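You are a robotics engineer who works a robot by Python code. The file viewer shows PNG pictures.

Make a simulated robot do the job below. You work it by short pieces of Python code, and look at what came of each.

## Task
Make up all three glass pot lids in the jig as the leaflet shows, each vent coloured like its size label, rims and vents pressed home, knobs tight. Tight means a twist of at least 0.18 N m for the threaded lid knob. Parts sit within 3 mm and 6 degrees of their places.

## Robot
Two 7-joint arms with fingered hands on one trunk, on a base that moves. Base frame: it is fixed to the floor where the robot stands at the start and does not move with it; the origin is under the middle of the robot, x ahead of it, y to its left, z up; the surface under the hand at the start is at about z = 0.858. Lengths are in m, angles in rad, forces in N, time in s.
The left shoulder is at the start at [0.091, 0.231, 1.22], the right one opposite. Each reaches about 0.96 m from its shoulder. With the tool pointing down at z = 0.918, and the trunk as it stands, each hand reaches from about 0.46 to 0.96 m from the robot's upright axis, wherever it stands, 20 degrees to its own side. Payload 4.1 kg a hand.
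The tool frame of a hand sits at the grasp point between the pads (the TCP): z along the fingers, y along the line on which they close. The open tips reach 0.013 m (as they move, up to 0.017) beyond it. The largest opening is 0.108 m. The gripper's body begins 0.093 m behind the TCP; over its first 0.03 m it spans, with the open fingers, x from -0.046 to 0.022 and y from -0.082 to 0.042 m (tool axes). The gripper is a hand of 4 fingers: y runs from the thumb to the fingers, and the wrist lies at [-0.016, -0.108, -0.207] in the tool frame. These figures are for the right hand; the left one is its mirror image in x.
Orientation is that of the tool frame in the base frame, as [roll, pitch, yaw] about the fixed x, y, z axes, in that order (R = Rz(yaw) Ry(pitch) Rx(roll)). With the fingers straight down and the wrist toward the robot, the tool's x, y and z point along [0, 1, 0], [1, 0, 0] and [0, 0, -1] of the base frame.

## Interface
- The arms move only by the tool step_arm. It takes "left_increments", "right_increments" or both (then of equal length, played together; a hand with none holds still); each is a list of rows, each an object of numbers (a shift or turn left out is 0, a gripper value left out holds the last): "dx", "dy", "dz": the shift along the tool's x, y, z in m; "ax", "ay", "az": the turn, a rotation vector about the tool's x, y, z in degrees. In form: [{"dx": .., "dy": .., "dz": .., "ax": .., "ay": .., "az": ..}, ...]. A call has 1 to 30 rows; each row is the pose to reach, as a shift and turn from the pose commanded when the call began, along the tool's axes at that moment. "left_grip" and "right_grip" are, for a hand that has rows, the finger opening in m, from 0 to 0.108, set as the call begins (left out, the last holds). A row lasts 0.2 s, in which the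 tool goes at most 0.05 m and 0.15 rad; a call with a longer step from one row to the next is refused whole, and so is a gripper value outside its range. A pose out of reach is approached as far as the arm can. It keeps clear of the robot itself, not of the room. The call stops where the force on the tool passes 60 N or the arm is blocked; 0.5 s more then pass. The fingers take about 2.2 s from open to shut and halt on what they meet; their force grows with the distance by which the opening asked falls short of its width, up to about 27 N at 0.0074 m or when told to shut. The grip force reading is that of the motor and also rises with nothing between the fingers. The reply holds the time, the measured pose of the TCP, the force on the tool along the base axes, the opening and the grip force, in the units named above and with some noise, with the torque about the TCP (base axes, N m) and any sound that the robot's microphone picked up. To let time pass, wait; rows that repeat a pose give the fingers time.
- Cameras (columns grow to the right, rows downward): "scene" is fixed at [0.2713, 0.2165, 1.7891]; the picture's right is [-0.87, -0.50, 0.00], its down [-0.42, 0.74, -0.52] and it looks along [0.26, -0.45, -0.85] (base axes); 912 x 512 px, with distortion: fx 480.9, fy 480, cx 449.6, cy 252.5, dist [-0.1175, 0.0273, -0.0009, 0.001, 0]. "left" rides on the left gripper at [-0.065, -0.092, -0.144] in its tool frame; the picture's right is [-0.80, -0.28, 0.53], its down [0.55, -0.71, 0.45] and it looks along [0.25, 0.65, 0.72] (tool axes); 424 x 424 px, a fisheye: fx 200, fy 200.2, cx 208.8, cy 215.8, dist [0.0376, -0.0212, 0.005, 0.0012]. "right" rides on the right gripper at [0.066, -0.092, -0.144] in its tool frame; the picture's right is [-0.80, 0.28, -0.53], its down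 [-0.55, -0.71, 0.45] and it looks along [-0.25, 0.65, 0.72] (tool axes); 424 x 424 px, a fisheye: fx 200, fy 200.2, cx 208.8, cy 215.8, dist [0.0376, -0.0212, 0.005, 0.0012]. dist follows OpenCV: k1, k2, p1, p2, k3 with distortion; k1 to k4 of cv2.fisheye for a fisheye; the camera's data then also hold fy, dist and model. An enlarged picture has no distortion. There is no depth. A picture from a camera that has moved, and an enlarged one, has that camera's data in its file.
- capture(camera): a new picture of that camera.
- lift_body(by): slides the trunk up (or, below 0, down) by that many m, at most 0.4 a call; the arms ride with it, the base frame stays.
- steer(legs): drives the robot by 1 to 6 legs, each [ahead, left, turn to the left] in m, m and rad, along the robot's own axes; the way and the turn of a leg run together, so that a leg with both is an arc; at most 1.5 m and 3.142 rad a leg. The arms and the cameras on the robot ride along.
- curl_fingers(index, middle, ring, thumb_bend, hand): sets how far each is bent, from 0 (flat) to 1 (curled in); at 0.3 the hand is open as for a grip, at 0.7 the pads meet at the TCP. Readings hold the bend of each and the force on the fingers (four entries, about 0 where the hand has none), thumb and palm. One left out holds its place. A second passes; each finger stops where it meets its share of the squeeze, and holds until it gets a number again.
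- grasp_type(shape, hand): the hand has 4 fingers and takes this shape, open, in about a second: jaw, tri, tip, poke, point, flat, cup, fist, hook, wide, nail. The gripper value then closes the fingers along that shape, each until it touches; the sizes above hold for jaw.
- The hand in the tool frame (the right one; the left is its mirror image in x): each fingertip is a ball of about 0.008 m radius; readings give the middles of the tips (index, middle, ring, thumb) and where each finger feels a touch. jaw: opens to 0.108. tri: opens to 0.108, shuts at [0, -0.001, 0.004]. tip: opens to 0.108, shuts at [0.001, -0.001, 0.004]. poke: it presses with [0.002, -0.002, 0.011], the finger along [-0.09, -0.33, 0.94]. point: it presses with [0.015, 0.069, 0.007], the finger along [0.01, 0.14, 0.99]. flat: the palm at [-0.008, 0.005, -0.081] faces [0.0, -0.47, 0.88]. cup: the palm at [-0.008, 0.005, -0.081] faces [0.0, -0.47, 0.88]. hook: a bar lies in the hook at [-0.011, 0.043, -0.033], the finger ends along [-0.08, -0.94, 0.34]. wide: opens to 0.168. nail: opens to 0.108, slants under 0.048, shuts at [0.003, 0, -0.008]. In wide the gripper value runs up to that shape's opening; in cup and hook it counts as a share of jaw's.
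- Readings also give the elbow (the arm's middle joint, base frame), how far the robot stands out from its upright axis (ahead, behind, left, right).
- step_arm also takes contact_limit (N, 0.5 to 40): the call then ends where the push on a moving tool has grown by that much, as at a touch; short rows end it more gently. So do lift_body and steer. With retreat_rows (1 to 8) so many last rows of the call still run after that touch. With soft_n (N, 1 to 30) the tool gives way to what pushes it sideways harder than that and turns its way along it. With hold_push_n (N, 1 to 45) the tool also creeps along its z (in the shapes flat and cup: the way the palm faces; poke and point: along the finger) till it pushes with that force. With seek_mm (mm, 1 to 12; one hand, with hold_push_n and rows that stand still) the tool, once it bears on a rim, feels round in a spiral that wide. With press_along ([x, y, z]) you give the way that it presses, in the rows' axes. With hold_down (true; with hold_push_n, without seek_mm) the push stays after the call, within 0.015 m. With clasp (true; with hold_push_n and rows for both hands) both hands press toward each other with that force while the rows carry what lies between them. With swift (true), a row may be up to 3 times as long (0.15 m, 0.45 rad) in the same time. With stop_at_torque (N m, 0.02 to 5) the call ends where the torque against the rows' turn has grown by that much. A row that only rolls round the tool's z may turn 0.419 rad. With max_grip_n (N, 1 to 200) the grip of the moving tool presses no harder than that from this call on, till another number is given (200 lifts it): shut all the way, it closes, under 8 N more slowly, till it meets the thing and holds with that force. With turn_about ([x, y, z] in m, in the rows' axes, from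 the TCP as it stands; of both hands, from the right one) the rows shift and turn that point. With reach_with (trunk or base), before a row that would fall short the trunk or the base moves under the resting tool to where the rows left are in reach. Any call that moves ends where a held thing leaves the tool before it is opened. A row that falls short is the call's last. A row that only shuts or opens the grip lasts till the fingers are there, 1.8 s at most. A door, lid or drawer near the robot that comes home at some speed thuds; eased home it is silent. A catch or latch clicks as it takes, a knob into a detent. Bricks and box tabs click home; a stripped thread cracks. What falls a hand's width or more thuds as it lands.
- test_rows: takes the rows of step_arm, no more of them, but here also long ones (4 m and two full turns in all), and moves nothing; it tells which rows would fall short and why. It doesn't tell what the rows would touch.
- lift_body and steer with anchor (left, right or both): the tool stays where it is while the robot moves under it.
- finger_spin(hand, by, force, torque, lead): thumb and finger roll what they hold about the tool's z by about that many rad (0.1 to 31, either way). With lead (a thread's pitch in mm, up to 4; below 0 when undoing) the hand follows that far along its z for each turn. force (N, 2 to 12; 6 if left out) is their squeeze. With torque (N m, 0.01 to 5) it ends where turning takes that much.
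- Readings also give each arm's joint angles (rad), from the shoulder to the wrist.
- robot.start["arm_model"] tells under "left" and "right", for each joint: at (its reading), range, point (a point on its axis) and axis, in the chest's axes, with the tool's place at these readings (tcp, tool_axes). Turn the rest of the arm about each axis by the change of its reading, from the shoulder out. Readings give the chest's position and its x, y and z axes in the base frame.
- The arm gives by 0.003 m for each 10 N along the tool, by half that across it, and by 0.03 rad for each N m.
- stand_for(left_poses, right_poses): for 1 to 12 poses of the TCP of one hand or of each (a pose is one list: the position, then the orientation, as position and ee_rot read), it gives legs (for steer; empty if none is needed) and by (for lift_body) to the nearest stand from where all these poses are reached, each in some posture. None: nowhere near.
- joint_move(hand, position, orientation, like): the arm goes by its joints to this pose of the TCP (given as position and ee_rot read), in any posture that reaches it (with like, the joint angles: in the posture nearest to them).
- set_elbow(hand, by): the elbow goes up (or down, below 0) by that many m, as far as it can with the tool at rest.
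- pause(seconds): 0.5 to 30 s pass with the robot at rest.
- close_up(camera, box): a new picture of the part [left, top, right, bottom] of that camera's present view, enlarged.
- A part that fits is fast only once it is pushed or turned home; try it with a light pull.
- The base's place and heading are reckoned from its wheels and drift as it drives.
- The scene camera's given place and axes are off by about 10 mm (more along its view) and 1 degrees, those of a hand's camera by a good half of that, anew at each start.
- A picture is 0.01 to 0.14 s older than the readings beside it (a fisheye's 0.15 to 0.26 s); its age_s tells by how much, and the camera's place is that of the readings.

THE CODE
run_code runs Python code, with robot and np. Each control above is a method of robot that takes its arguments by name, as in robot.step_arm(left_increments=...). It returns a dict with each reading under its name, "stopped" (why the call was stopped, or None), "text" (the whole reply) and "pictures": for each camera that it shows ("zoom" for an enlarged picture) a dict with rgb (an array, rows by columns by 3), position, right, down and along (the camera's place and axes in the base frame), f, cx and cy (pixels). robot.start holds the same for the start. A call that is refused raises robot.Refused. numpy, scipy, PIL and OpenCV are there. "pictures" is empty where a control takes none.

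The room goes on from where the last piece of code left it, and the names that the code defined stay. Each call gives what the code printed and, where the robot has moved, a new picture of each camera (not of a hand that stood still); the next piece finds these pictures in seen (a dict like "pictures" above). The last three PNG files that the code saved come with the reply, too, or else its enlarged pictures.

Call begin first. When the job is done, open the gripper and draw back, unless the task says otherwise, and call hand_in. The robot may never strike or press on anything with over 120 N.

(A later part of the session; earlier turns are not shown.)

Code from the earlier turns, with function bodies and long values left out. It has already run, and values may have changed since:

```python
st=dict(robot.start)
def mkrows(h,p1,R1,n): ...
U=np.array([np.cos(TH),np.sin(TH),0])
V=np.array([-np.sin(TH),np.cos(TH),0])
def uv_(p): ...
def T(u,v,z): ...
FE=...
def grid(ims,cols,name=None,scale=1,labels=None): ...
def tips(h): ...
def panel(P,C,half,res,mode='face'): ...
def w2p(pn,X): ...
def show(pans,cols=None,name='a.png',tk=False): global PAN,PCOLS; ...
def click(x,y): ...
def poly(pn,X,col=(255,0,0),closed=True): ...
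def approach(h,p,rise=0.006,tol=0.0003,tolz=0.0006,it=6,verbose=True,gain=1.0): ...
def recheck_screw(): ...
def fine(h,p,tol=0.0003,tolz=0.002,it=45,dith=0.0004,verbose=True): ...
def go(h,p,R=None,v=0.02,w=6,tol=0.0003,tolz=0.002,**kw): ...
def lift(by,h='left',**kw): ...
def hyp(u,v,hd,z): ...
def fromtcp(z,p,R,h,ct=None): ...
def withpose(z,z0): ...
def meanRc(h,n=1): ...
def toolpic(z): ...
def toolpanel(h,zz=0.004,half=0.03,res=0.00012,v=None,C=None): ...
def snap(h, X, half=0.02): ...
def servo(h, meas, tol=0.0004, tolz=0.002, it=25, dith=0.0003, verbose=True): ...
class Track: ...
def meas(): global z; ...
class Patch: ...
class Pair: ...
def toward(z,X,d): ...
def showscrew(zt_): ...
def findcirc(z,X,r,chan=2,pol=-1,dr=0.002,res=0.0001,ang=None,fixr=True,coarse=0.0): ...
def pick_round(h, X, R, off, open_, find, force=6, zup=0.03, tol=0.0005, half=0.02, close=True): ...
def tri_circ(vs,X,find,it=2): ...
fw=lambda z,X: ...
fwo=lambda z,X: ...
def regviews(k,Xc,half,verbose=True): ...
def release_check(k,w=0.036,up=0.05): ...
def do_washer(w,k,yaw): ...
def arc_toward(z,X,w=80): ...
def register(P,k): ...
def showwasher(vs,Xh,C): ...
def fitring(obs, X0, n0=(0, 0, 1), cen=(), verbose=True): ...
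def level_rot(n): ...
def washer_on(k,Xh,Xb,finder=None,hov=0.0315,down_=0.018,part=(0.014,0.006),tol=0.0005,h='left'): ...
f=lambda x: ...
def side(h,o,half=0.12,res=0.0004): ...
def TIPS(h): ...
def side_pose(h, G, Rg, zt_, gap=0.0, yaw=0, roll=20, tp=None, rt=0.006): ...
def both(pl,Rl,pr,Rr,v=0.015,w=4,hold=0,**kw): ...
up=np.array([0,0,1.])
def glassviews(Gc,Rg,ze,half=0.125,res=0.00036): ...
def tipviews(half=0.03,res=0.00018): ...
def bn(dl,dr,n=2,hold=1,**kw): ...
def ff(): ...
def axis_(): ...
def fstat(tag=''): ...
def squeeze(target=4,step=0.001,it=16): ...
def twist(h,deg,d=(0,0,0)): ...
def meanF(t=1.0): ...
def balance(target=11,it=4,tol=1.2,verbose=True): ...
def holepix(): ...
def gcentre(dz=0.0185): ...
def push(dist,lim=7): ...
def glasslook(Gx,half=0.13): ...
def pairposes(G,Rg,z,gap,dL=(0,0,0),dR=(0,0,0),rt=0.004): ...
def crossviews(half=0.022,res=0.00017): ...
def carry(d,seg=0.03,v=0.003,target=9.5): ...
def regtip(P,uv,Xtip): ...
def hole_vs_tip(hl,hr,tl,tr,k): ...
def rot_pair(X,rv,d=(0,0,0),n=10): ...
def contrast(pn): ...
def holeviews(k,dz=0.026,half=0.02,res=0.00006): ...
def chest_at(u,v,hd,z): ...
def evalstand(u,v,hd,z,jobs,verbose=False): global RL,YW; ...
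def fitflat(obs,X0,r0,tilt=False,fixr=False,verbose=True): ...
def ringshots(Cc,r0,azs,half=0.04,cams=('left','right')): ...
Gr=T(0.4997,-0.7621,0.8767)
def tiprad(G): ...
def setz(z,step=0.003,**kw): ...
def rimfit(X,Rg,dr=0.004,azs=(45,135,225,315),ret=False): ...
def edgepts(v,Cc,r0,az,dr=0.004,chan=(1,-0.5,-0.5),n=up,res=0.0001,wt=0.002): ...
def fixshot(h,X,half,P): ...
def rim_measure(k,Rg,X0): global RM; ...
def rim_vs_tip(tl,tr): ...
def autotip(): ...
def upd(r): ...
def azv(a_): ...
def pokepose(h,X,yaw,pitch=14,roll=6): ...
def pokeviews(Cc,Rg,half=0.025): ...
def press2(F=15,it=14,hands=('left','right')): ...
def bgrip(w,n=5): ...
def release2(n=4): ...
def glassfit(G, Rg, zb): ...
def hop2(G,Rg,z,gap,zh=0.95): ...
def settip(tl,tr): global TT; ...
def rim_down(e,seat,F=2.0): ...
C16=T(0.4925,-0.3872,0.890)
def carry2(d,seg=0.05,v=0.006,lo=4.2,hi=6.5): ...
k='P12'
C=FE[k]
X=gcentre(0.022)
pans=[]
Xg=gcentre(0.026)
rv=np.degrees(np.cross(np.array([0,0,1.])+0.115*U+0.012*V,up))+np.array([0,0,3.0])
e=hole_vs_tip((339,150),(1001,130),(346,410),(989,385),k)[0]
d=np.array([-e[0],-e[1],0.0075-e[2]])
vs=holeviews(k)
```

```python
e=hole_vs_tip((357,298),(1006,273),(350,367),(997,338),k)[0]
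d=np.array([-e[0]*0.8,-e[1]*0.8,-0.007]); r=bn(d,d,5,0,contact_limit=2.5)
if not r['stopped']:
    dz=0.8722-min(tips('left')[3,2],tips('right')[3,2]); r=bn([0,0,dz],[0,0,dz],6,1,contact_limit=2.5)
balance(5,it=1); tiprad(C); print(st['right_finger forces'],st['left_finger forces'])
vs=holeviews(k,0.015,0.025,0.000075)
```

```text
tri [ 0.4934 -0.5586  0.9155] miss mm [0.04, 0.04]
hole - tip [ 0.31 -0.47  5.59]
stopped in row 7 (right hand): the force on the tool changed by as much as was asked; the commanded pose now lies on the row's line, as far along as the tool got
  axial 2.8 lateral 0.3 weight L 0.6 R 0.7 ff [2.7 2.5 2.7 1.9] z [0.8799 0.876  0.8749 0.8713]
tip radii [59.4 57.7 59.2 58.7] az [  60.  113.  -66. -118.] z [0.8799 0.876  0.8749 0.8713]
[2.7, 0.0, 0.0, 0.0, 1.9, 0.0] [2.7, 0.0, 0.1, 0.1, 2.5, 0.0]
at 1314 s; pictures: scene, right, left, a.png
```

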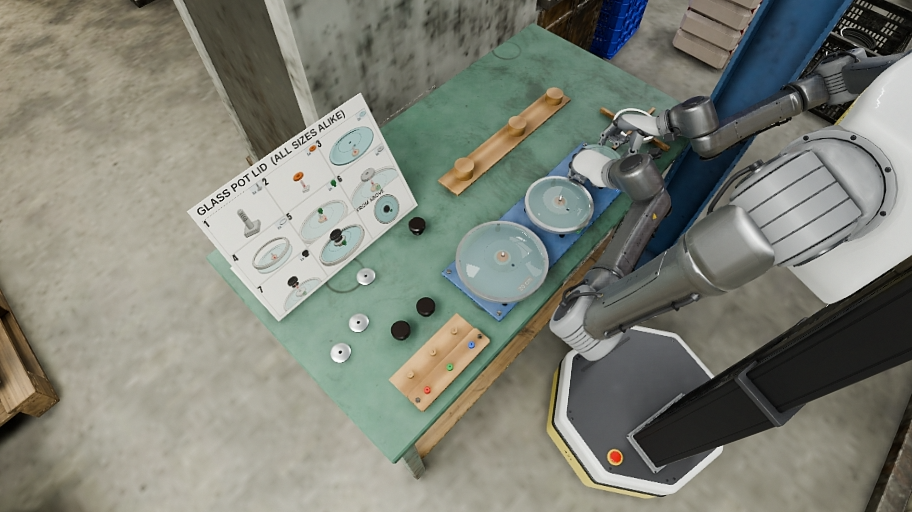

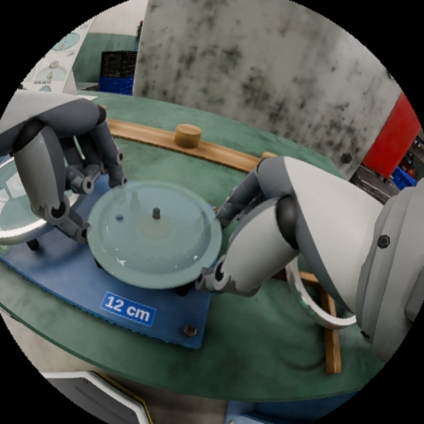

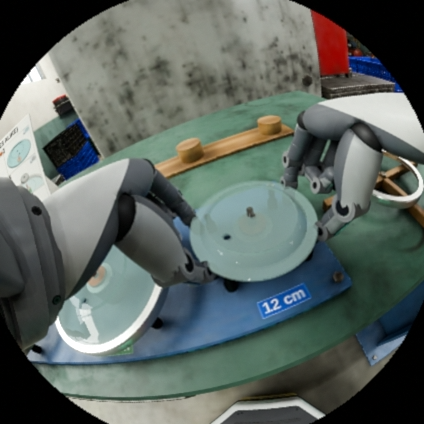

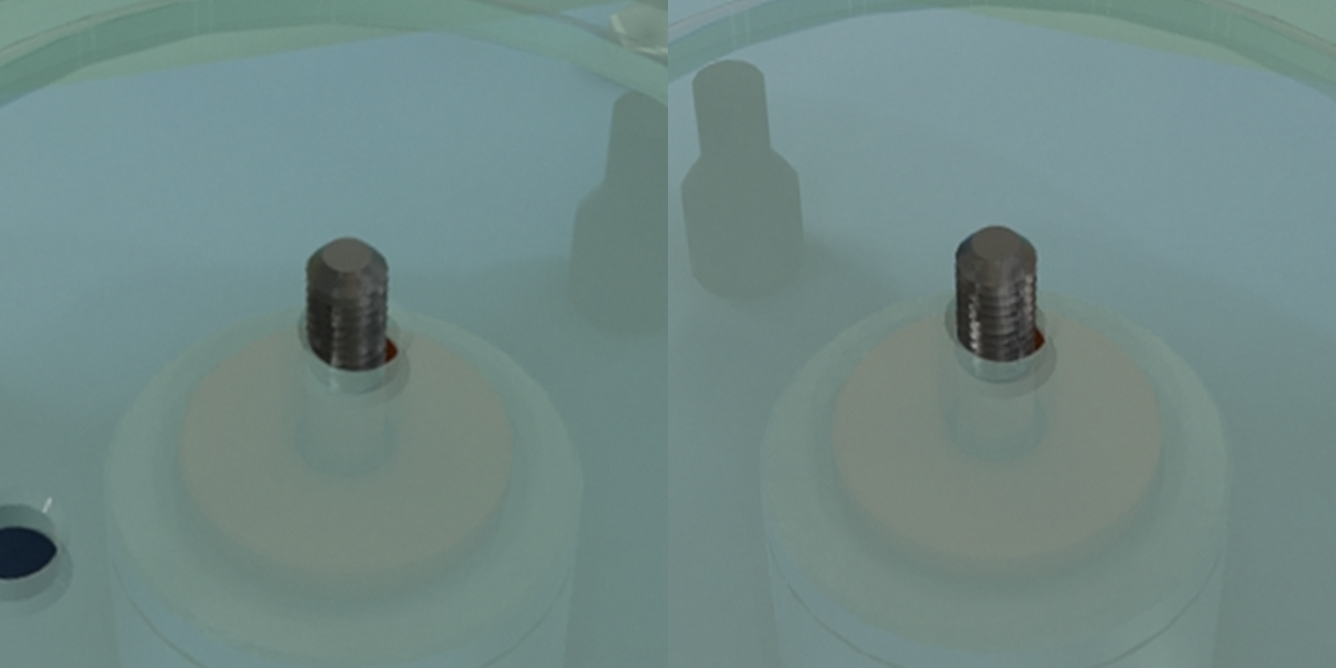

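```python
bn([0,0,-0.0025],[0,0,0.0007],2,1,contact_limit=2.5); tiprad(C)
a,dd=axis_(); a[2]=0; a/=np.linalg.norm(a)
for i in range(9):
    bn(a*0.0012,-a*0.0012,2,1); print(ff(),st['left_finger forces'][1:3],round(axis_()[1],4))
    if ff().max()<0.2: break
vs=holeviews(k,0.012,0.025,0.000075); tiprad(C)
```

```text
tip radii [59.  57.7 59.3 58.7] az [  60.  114.  -66. -118.] z [0.8771 0.8734 0.8749 0.8714]
[2.7 2.2 2.5 1.6] [0.0, 0.0] 0.1058
[1.7 1.5 1.6 1.3] [0.0, 0.1] 0.1067
[0.3 0.2 0.2 0.8] [0.1, 0.0] 0.1112
[0.3 0.3 0.2 0.6] [0.0, 0.0] 0.1149
[0.1 0.4 0.3 0.4] [0.1, 0.1] 0.1158
[0. 0. 0. 0.] [0.0, 0.1] 0.1165
tip radii [64.2 63.7 64.1 64.1] az [  64.  113.  -67. -116.] z [0.8773 0.8708 0.8777 0.8722]
at 1321 s; pictures: scene, right, left, a.png
```

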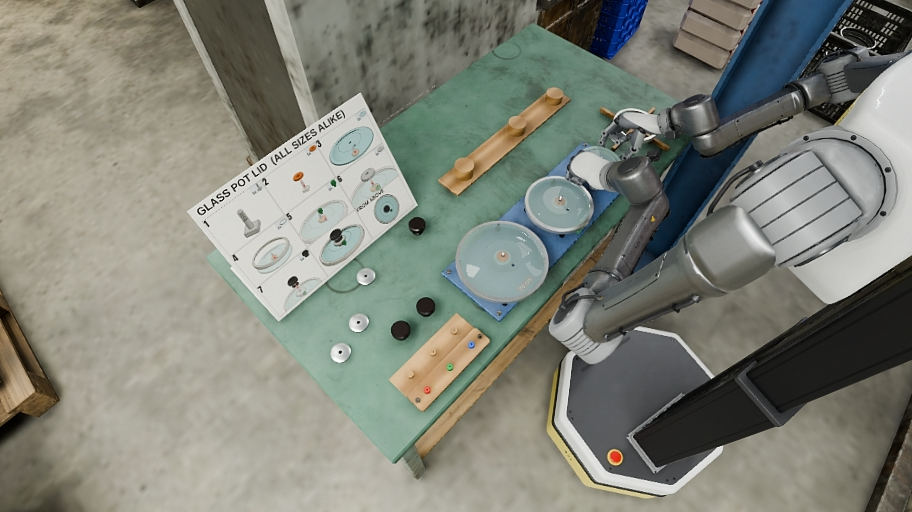

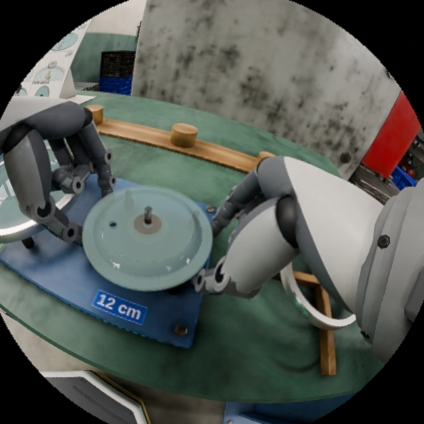

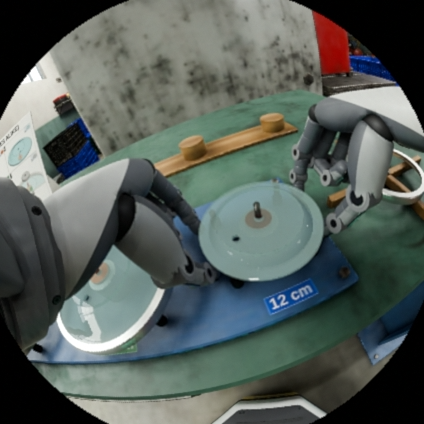

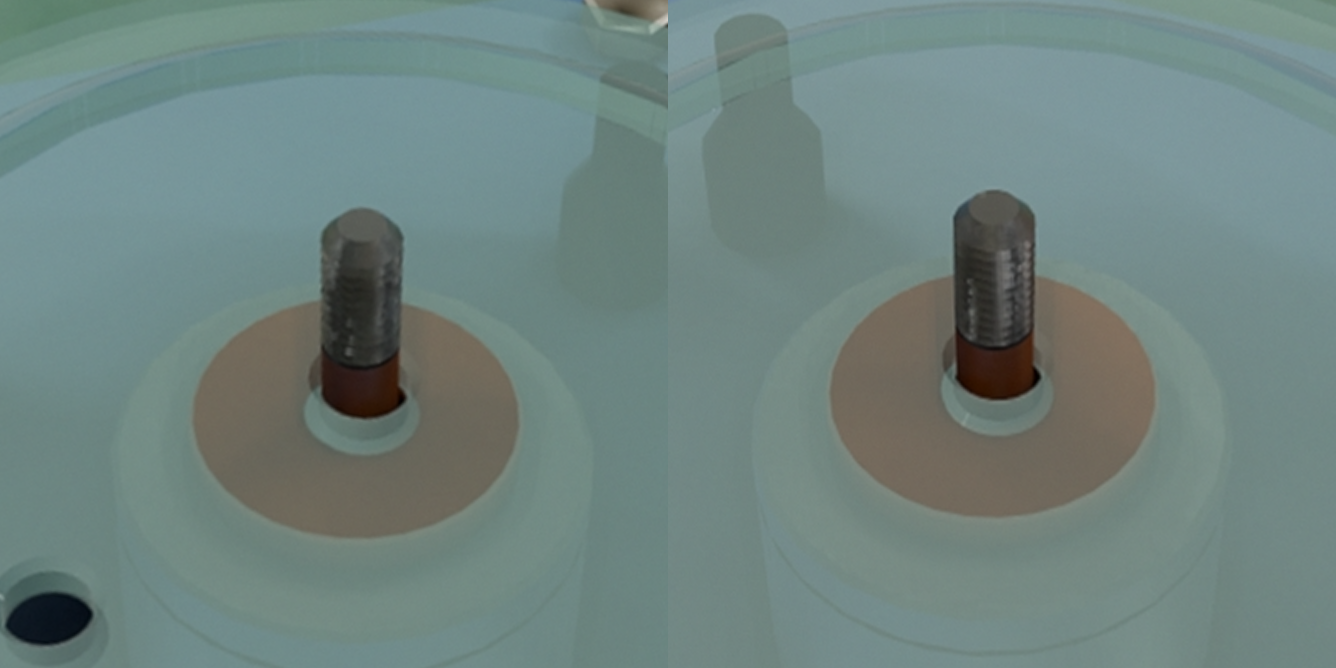

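```python
bn(a*0.007+0.001*up,-a*0.007+0.001*up,4,1); tiprad(C); print(ff(),st['left_finger forces'])
r=bn([0,0,0.02],[0,0,0.02],5,0); r=bn([0,0,0.055],[0,0,0.055],4,0)
bgrip(0.043); upd(robot.pause(seconds=0.5))
YW,RL=-42,18
hop2(Gr,0.062,0.893,0.006)
vs,pans=glassviews(Gr,0.062,0.8767,half=0.12,res=0.00036); show(pans)
```

```text
tip radii [70.1 68.9 69.9 69.6] az [  65.  110.  -69. -114.] z [0.8788 0.8723 0.8768 0.8713]
[0.1 0.  0.  0. ] [0.1, 0.0, 0.0, 0.0, 0.0, 0.1]
tip radii [73.1 71.4 73.2 71.3] az [  22.   71. -107. -154.] z [0.8941 0.8941 0.8913 0.8912]
elbows [ 0.4  -0.26  1.1 ] [ 0.07 -0.99  1.2 ] [0.716, 0.169, -1.143, 1.412, 0.353, -0.878, 1.037] [0.44, 1.056, -1.258, 2.005, -0.014, -1.068, 2.128]
at 1333 s; pictures: scene, right, left, a.png
```

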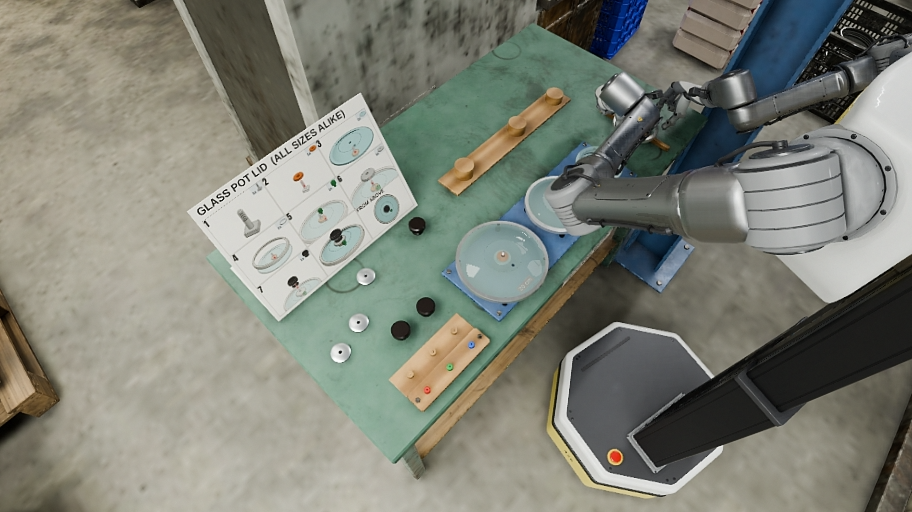

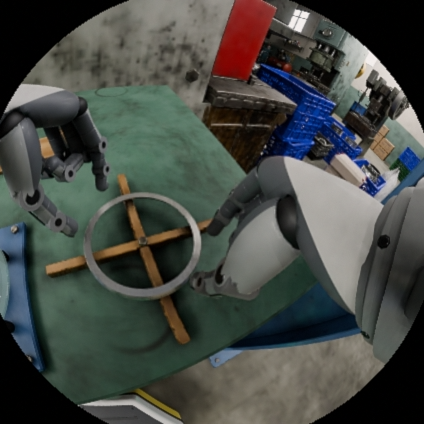

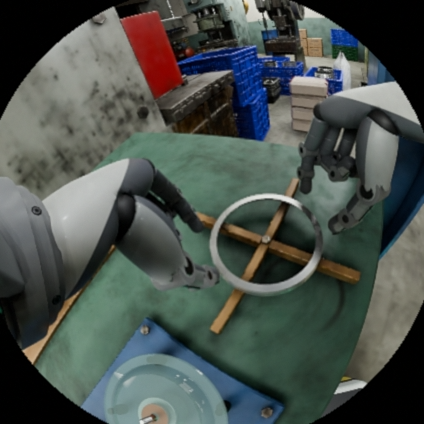

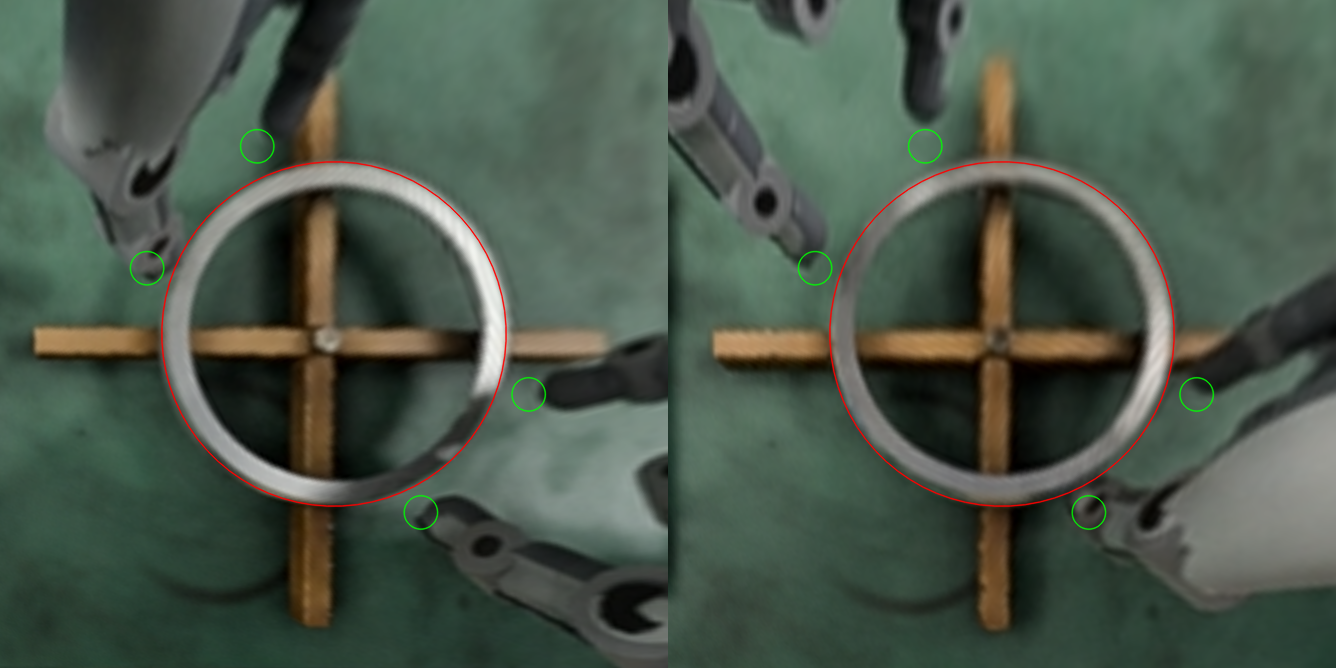

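```python
a,dd=axis_(); a[2]=0; a/=np.linalg.norm(a); bn(a*0.0025,-a*0.0025,1,0)
r=setz(0.868,contact_limit=3); tiprad(Gr)
if not r['stopped']:
    bn(-a*0.002,a*0.002,2,1)
    squeeze(2.0); balance(5.5,tol=0.7); tiprad(Gr); setz(0.868)
    r=bn([0,0,0.016],[0,0,0.016],6,1); balance(5.5,tol=0.7); tiprad(Gr)
ref=crossviews(); show(ref,4)
```

```text
tip radii [76.3 75.  74.4 73.5] az [  24.   70. -109. -154.] z [0.8692 0.8692 0.8673 0.8673]
0 sep 134.4 ff [0.  0.  0.  0.1] FL [-0.2  0.2 -0.1] FR [-0.1 -0.6 -0.2] z [0.8686 0.8684 0.8669 0.8669]
1 sep 132.7 ff [0.  0.  0.1 0. ] FL [ 0.   0.1 -0.1] FR [-0.6  0.   0. ] z [0.8669 0.8667 0.868  0.868 ]
2 sep 128.8 ff [0.1 0.1 0.1 0.1] FL [ 0.2 -0.3  0. ] FR [-0.2 -0.2 -0.2] z [0.8691 0.8689 0.868  0.868 ]
3 sep 128.4 ff [0.6 0.6 0.4 0.7] FL [0.4 0.6 0.4] FR [-0.9 -0.2 -0.1] z [0.8678 0.8676 0.8674 0.8677]
4 sep 126.7 ff [1.6 1.4 1.4 1.2] FL [1.7 1.8 0.2] FR [-1.8 -2.1  0.4] z [0.8676 0.8678 0.8691 0.8694]
5 sep 125.5 ff [2.  1.9 2.  1.7] FL [ 3.2  3.4 -0.1] FR [-3.  -3.1 -0.1] z [0.8686 0.8677 0.869  0.8691]
6 sep 125.2 ff [2.1 3.4 3.5 3.5] FL [3.9 4.5 0.2] FR [-3.8 -4.5 -0. ] z [0.8684 0.8679 0.8663 0.8668]
  axial 5.8 lateral 0.1 weight L 0.1 R -0.3 ff [2.2 3.1 2.  3. ] z [0.8684 0.8679 0.8664 0.8669]
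tip radii [70.7 68.3 68.3 67. ] az [  23.   71. -107. -155.] z [0.8684 0.8679 0.8664 0.8669]
  axial 4.9 lateral 0.0 weight L -0.0 R 0.3 ff [1.5 2.8 1.5 3.1] z [0.8844 0.8828 0.8843 0.8842]
tip radii [68.4 68.3 70.  69.3] az [  22.   72. -107. -155.] z [0.8844 0.8828 0.8843 0.8842]
at 1348 s; pictures: scene, right, left, a.png
```

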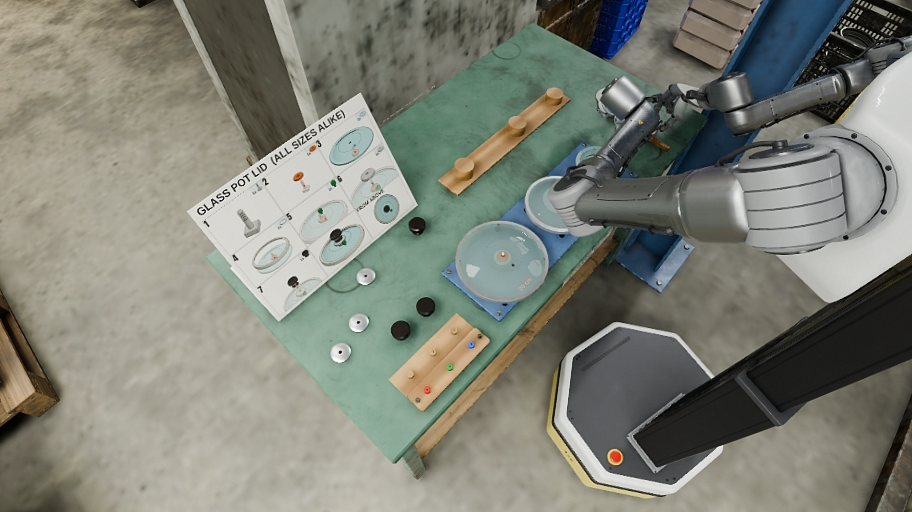

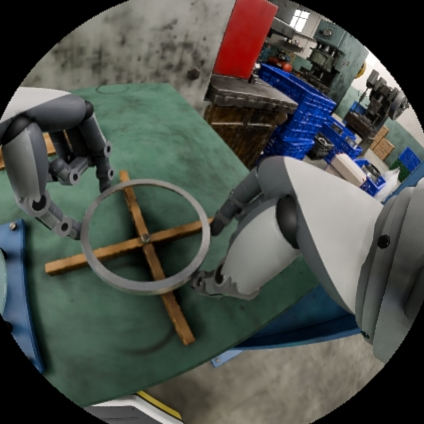

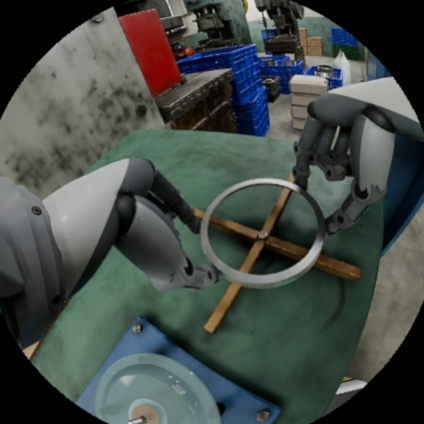

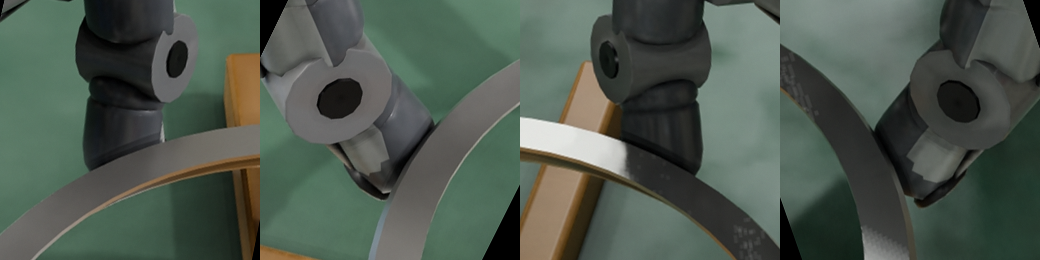

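```python
balance(6,it=2,tol=0.5)
carry2([0,0,0.052],seg=0.03,v=0.004,lo=4.8,hi=7); 
dd=C-gcentre(); dd[2]=0
carry2(dd,seg=0.04,v=0.005,lo=4.8,hi=7); tiprad(C)
dd=C-gcentre(); dd[2]=0.903-gcentre(0)[2]
carry2(dd,seg=0.02,v=0.003,lo=4.8,hi=7); tiprad(C)
grid([p['im'] for p in ref+crossviews()],4,'b.png')
rim_measure(k,0.06,gcentre(0.007))
```

```text
axial 4.9 lateral -0.1 weight L 0.1 R 0.2 ff [1.6 3.  1.4 3. ] z [0.8843 0.8829 0.8843 0.8842]
  axial 5.6 lateral -0.1 weight L 0.4 R 0.1 ff [1.8 3.5 1.8 3.3] z [0.8842 0.8828 0.8847 0.8846]
0 [2.7 4.3 2.2 4.2] [0.9109 0.9093 0.9091 0.9103]
1 [2.4 2.9 1.5 3.7] [0.9368 0.9353 0.9376 0.9383]
0 [2.6 3.6 1.9 4.1] [0.9364 0.9349 0.9353 0.9359]
1 [2.4 3.1 1.9 3.7] [0.9366 0.9351 0.9367 0.9375]
2 [2.4 4.4 2.7 4.1] [0.9373 0.9361 0.9353 0.9364]
3 [2.7 3.8 2.2 4.2] [0.9367 0.9355 0.9376 0.939 ]
4 [3.1 3.2 1.8 4.7] [0.9367 0.9355 0.9369 0.9383]
5 [1.8 3.3 2.3 2.9] [0.9383 0.9364 0.936  0.9371]
tip radii [69.7 70.4 70.9 69.9] az [  23.   73. -107. -157.] z [0.9383 0.9364 0.936  0.9371]
0 [2.  2.8 1.8 3.1] [0.92   0.9186 0.9173 0.9187]
1 [1.6 3.5 2.3 2.8] [0.9014 0.9005 0.9018 0.903 ]
tip radii [69.2 69.7 68.9 69.3] az [  22.   74. -108. -159.] z [0.9014 0.9005 0.9018 0.903 ]
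centre [ 0.4914 -0.5557  0.9105] r 0.0530 n [0.0031 0.0063 1.    ] med res 0.01 N 90
centre [ 0.4924 -0.5562  0.9122] r 0.0530 n [0.0025 0.0043 1.    ] med res 0.01 N 90
at 1368 s; pictures: scene, right, left, b.png, a.png
```

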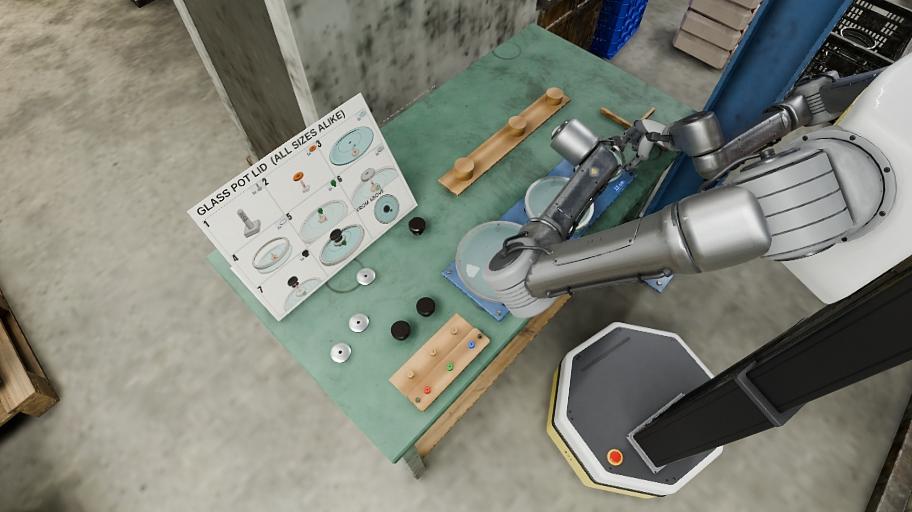

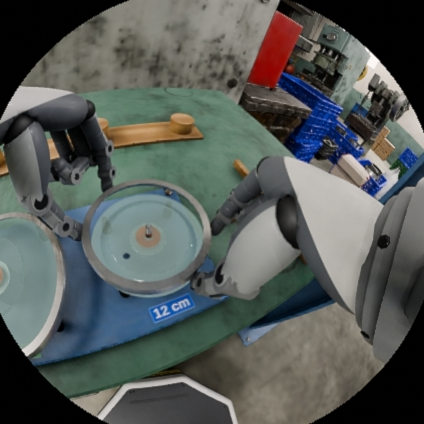

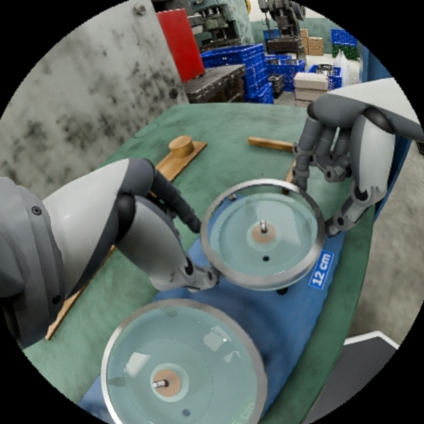

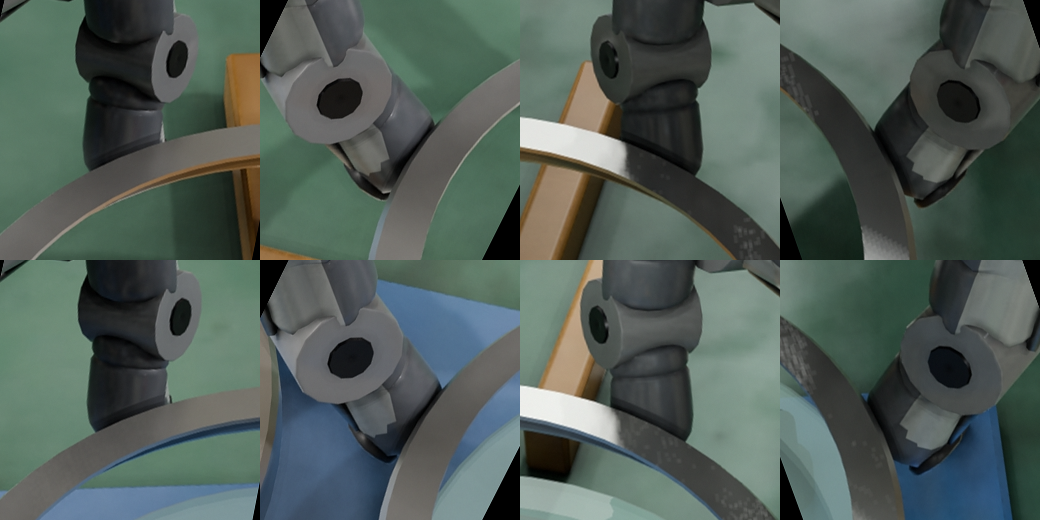

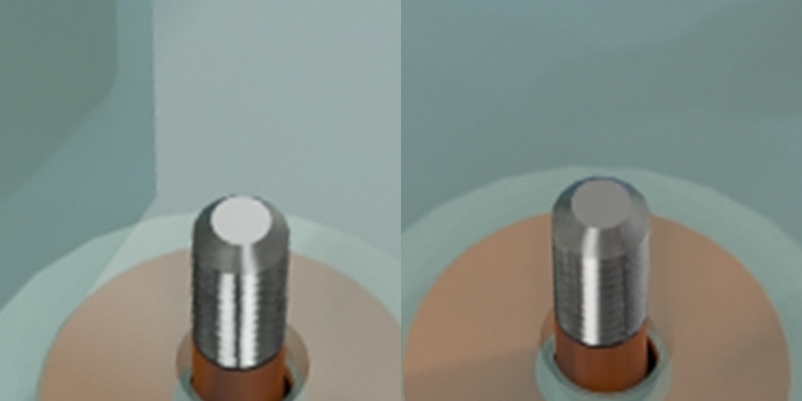

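```python
e,n,Xm=rim_vs_tip(*settip((241,220),(601,203)))
d=np.array([-e[0],-e[1],-0.0105-e[2]]); bn(d,d,5,1); balance(6,it=2,tol=0.8); tiprad(C)
rim_measure(k,0.06,gcentre(0.009)); e,n,Xm=rim_vs_tip(*autotip())
```

```text
tri [ 0.49   -0.557   0.9127] miss mm [0.05, 0.05]
rim - tip mm [ 1.81  1.03 -1.34] normal [0.0028 0.0053 1.    ]
  axial 6.5 lateral -0.2 weight L 0.4 R 0.3 ff [2.6 3.8 2.3 4.5] z [0.8931 0.8924 0.894  0.8952]
tip radii [66.8 68.6 70.5 70.5] az [  23.   75. -108. -158.] z [0.8931 0.8924 0.894  0.8952]
centre [ 0.4894 -0.5564  0.9028] r 0.0530 n [0.0098 0.0096 0.9999] med res 0.00 N 90
centre [ 0.4912 -0.5576  0.904 ] r 0.0530 n [0.0114 0.0121 0.9999] med res 0.00 N 90
left 0.96 (np.int64(236), np.int64(201)) right 0.94 (np.int64(610), np.int64(175)) tri [ 0.4908 -0.5576  0.9136] miss mm [0.01, 0.01]
rim - tip mm [ -0.54   0.64 -10.23] normal [0.0106 0.0108 0.9999]
at 1371 s; pictures: scene, right, left, a.png
```

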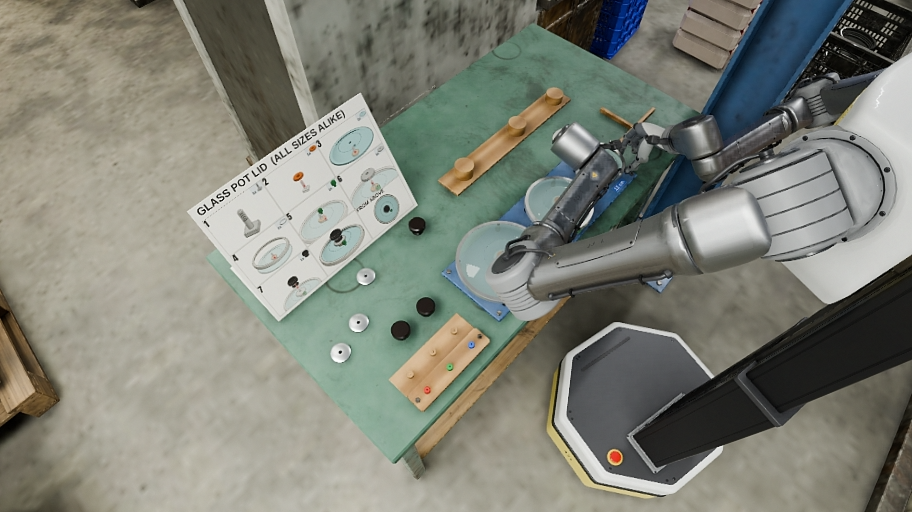

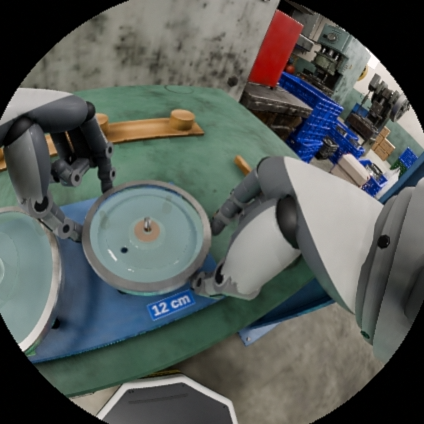

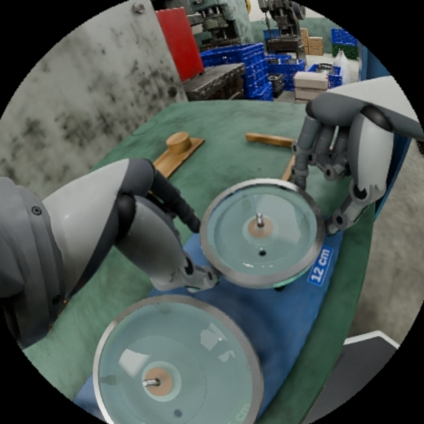

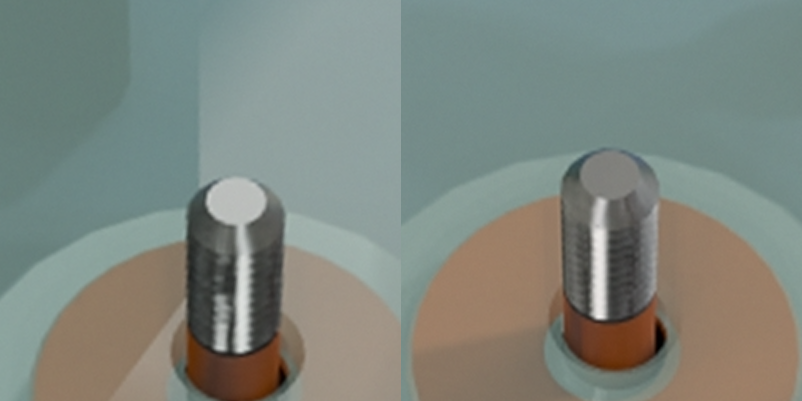

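```python
st['heard']=None
rot_pair(Xm,np.degrees(np.cross(n,up))*0.6,d=np.array([-e[0]*0.7,-e[1]*0.7,-0.002]),n=2)
d=np.array([0,0,-0.0078]); r=bn(d,d,8,1,contact_limit=2.5)
for i in range(7):
    if st['heard'] or r['stopped']: break
    r=bn([0,0,-0.0012],[0,0,-0.0012],1,1); FL,FR=meanF(0.8)
    print(i,'Fz',FL[2].round(1),FR[2].round(1),'ff',ff(),np.r_[tips('left')[[0,3],2],tips('right')[[0,3],2]].round(4))
    if min(FL[2],FR[2])>2.5 or max(FL[2],FR[2])>4: break
C12=T(0.4905,-0.5573,0.8905)
rim_measure(k,0.06,C12); e,n,Xm=rim_vs_tip(*autotip())
```

```text
[2.5 4.  2.5 4. ]
0 Fz -0.1 -0.1 ff [3.  4.2 2.9 4.5] [0.8825 0.882  0.8804 0.882 ]
1 Fz 0.7 1.6 ff [2.4 3.4 2.7 3.9] [0.8812 0.8807 0.8795 0.8811]
  ** heard: snap at 1378.1
2 Fz 2.2 2.2 ff [2.1 3.4 2.7 3.3] [0.8812 0.8807 0.8794 0.881 ]
centre [ 0.4899 -0.5574  0.8907] r 0.0530 n [-0.002  -0.0001  1.    ] med res 0.00 N 90
centre [ 0.4911 -0.558   0.891 ] r 0.0530 n [-0.0005 -0.0012  1.    ] med res 0.01 N 90
left 0.92 (np.int64(239), np.int64(203)) right 0.86 (np.int64(609), np.int64(198)) tri [ 0.4905 -0.5577  0.9124] miss mm [0.0, 0.0]
rim - tip mm [ -0.04  -0.01 -21.53] normal [-0.0013 -0.0006  1.    ]
at 1379 s; pictures: scene, right, left, a.png
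```

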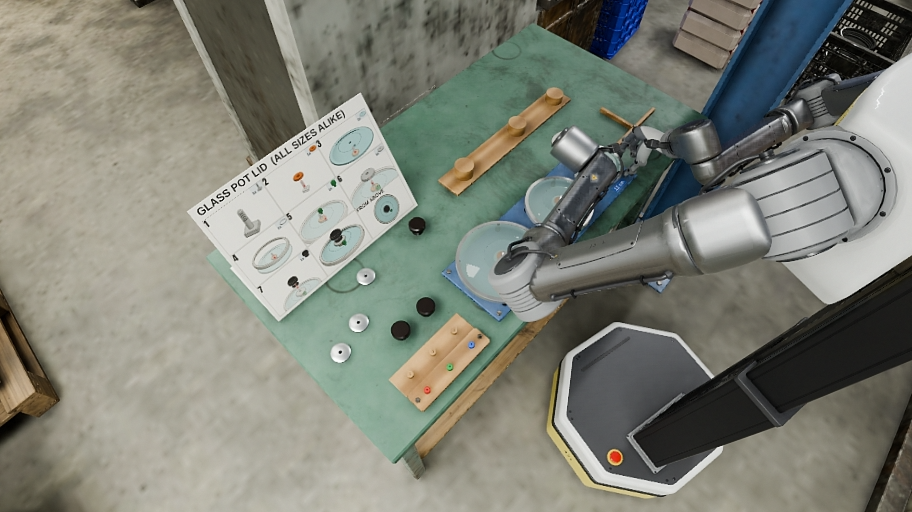

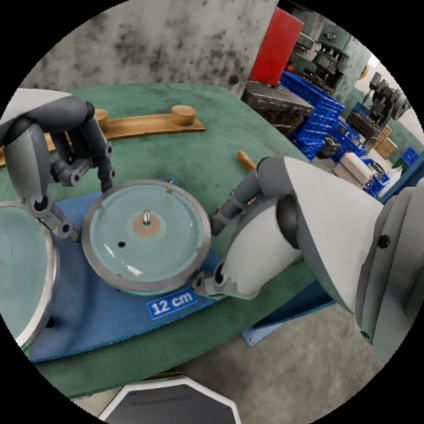

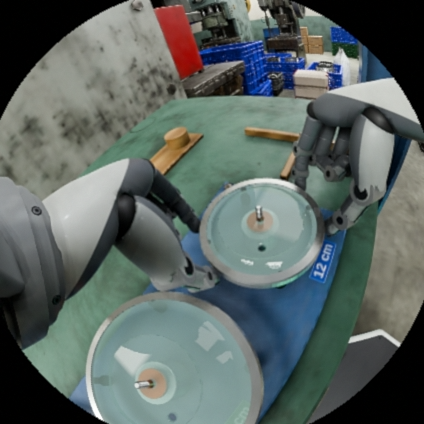

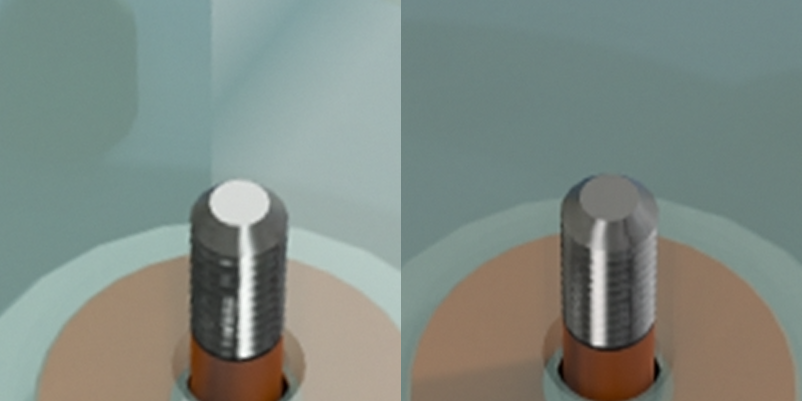

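```python
bn([0,0,0.001],[0,0,0.001],1,0); release2(); tiprad(C12)
r=bn([0,0,0.05],[0,0,0.05],6,0)
a,dd=axis_(); a[2]=0; a/=np.linalg.norm(a); bn(a*0.01,-a*0.01,2,0)
for h in ('left','right'): upd(robot.grasp_type(shape='poke',hand=h))
upd(robot.pause(seconds=1.0))
def poke_to(Cc,Rg):
    (pl,Rl),(pr,Rr)=pokepose('left',Cc+(Rg-0.0025)*azv(45)+0.04*up,-40,10,16),pokepose('right',Cc+(Rg-0.0025)*azv(-135)+0.04*up,-35,10,16)
    print(robot.test_rows(left_increments=mkrows('left',pl,Rl,8),right_increments=mkrows('right',pr,Rr,8))['text'][:100])
    r=both(pl,Rl,pr,Rr,v=0.015,w=4)
    r=both(pl-0.034*up,Rl,pr-0.034*up,Rr,v=0.006,hold=1)
    r=both(pl-0.036*up,Rl,pr-0.036*up,Rr,v=0.006,hold=1)
    pokeviews(Cc,Rg)
poke_to(C12,0.06)
```

```text
[0.  0.  0.1 0. ]
tip radii [73.4 72.1 74.9 75. ] az [  22.   70. -109. -154.] z [0.8812 0.8821 0.8791 0.8806]
every row is in reach
left fingertips at the last pose, as now bent (base frame): [[0.404, -0.622, 0
left r 55.9 az 43 dz 12.7
right r 57.0 az -133 dz 10.4
at 1397 s; pictures: scene, right, left, a.png
```

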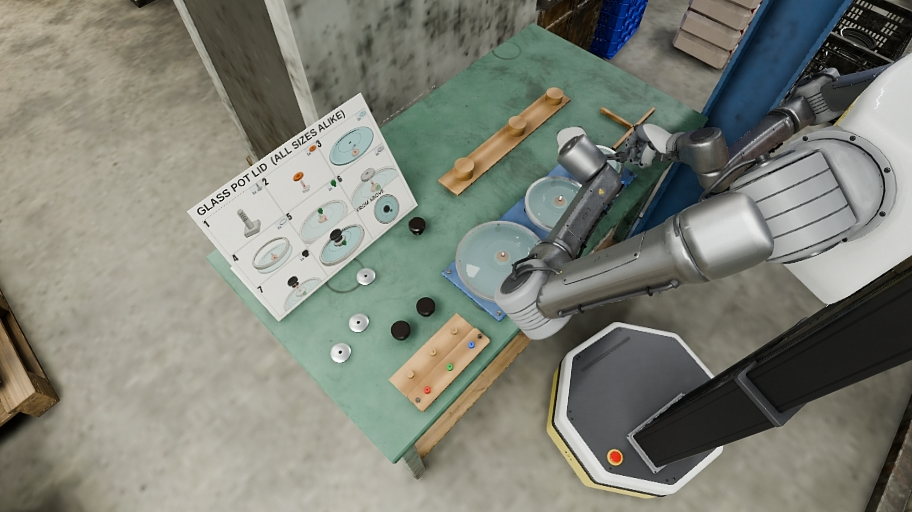

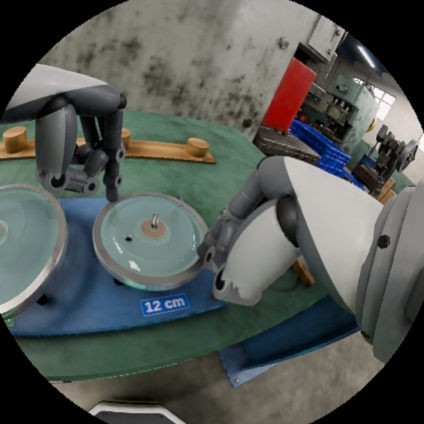

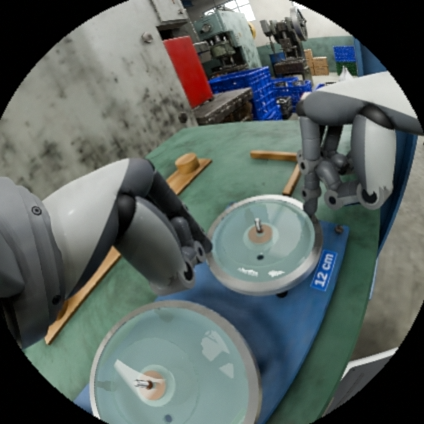

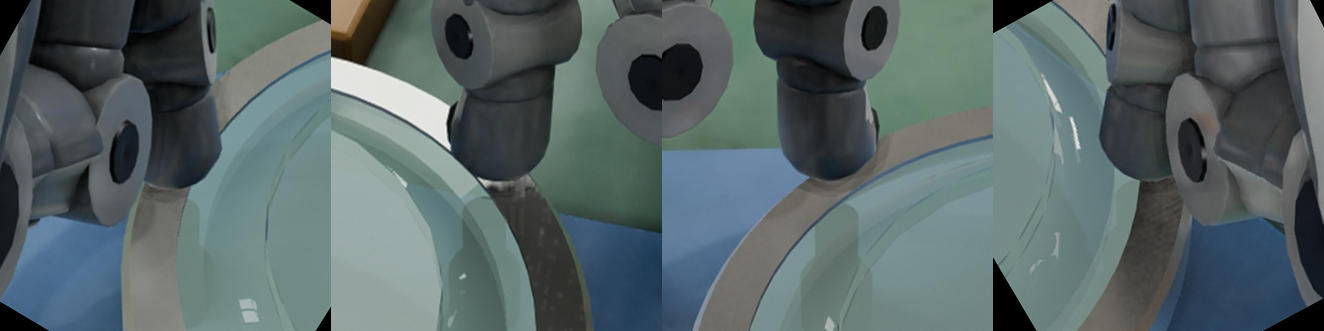

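```python
bn(0.001*azv(45)-0.003*up,-0.001*up,2,0)
press2(12)
r=bn([0,0,0.006],[0,0,0.006],4,0); r=bn([0,0,0.04],[0,0,0.04],4,0)
poke_to(C16,0.08)
```

```text
0 Fz 0.0 0.1 Fxy [-0.4  0.2] [-0.2 -0. ] tip z [0.8994, 0.8989]
1 Fz 0.0 2.6 Fxy [ 0. -0.] [-0.8 -0.2] tip z [0.8978, 0.8983]
2 Fz 3.2 4.3 Fxy [-0.3  1. ] [0.7 0.1] tip z [0.8993, 0.8983]
3 Fz 5.9 9.0 Fxy [-1.2  0.6] [-0.2  1.8] tip z [0.898, 0.8979]
4 Fz 7.9 11.7 Fxy [-1.3  0.1] [3.2 0.8] tip z [0.898, 0.8966]
5 Fz 10.8 9.9 Fxy [-0.7  0.3] [ 2.2 -0.5] tip z [0.8979, 0.8991]
6 Fz 12.2 6.8 Fxy [-1.4 -1. ] [ 4.1 -1. ] tip z [0.8976, 0.8997]
7 Fz 10.5 10.2 Fxy [ 1.8 -4.1] [ 3.6 -0.2] tip z [0.8979, 0.8997]
8 Fz 10.3 10.4 Fxy [ 5.2 -3.8] [ 2.  -1.1] tip z [0.897, 0.8999]
9 Fz 14.2 12.6 Fxy [ 3.2 -1.9] [ 2.2 -1.7] tip z [0.8972, 0.8988]
every row is in reach
left fingertips at the last pose, as now bent (base frame): [[0.461, -0.446, 0
left r 76.8 az 45 dz 13.8
right r 77.7 az -134 dz 12.0
at 1420 s; pictures: scene, right, left, a.png
```

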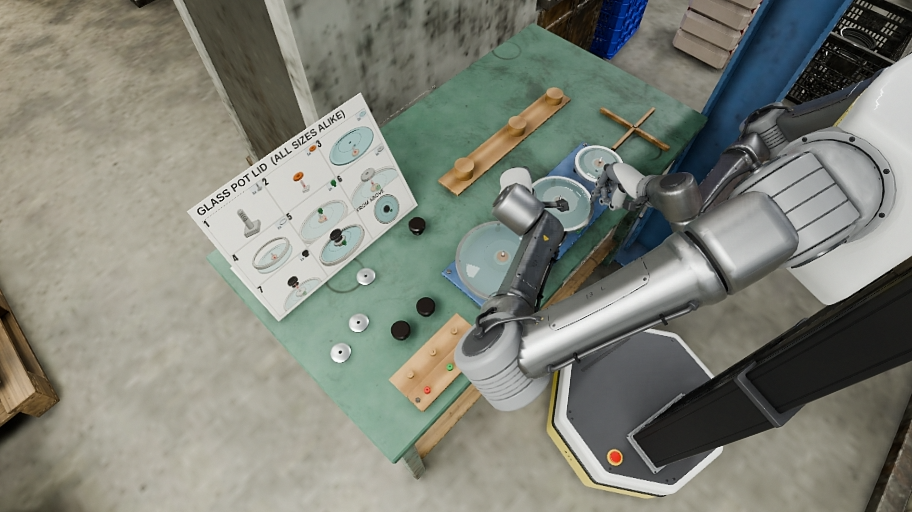

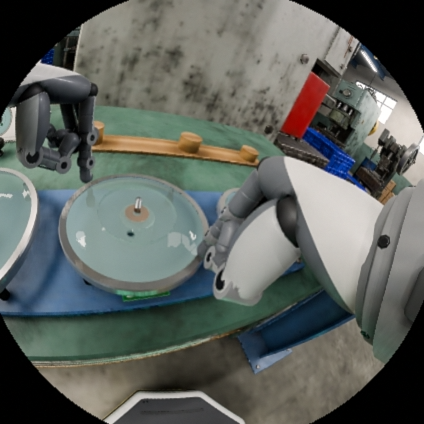

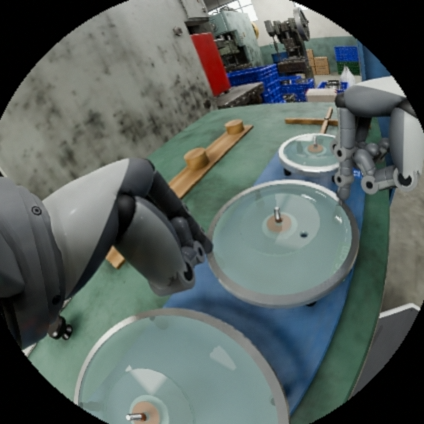

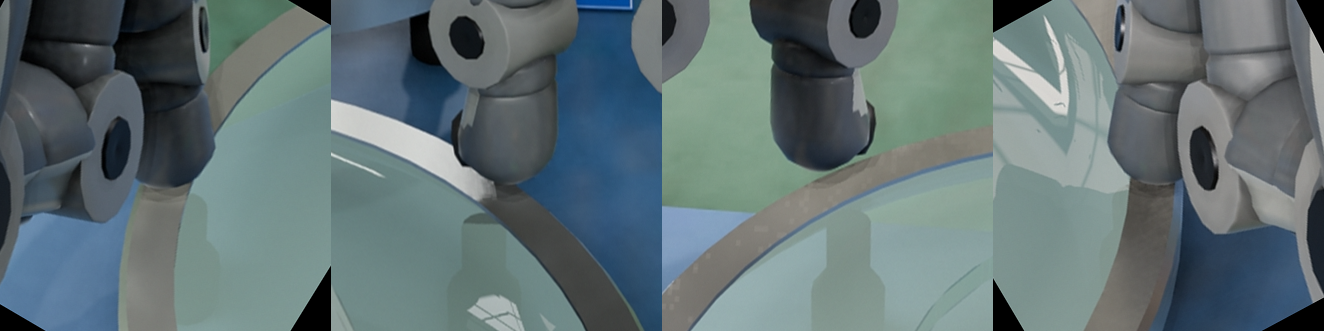

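```python
bn(0.0005*azv(45)-0.004*up,-0.0025*up,2,0)
press2(9)
r=bn([0,0,0.006],[0,0,0.006],4,0); r=bn([0,0,0.04],[0,0,0.04],4,0)
pans=[]
for kk in ('P20','P16','P12'):
    X=FE[kk]+0.012*up
    for h in ('left','right'):
        v=snap(h,X,0.025); pans.append(panel(v,X,0.025,0.00012))
show([pans[i] for i in (0,2,4,1,3,5)],3)
```

```text
0 Fz -0.3 -0.2 Fxy [-0.3 -0. ] [0.  0.1] tip z [0.8975, 0.8993]
1 Fz 1.3 0.6 Fxy [-0.1  0.1] [0.2 0.6] tip z [0.8988, 0.8961]
2 Fz 4.0 4.5 Fxy [0.9 0.4] [-1.   0.3] tip z [0.8997, 0.8972]
3 Fz 6.7 7.7 Fxy [1.3 0.8] [-1.8 -0.1] tip z [0.8996, 0.8986]
4 Fz 2.7 9.9 Fxy [ 1.1 -0.6] [-1.2 -1. ] tip z [0.9, 0.8985]
5 Fz 7.0 9.4 Fxy [-0.  -0.7] [ 1.5 -3.1] tip z [0.8992, 0.8969]
6 Fz 9.8 7.8 Fxy [ 1.4 -2.6] [ 1.9 -3.1] tip z [0.8991, 0.8976]
at 1435 s; pictures: scene, right, left, a.png
```

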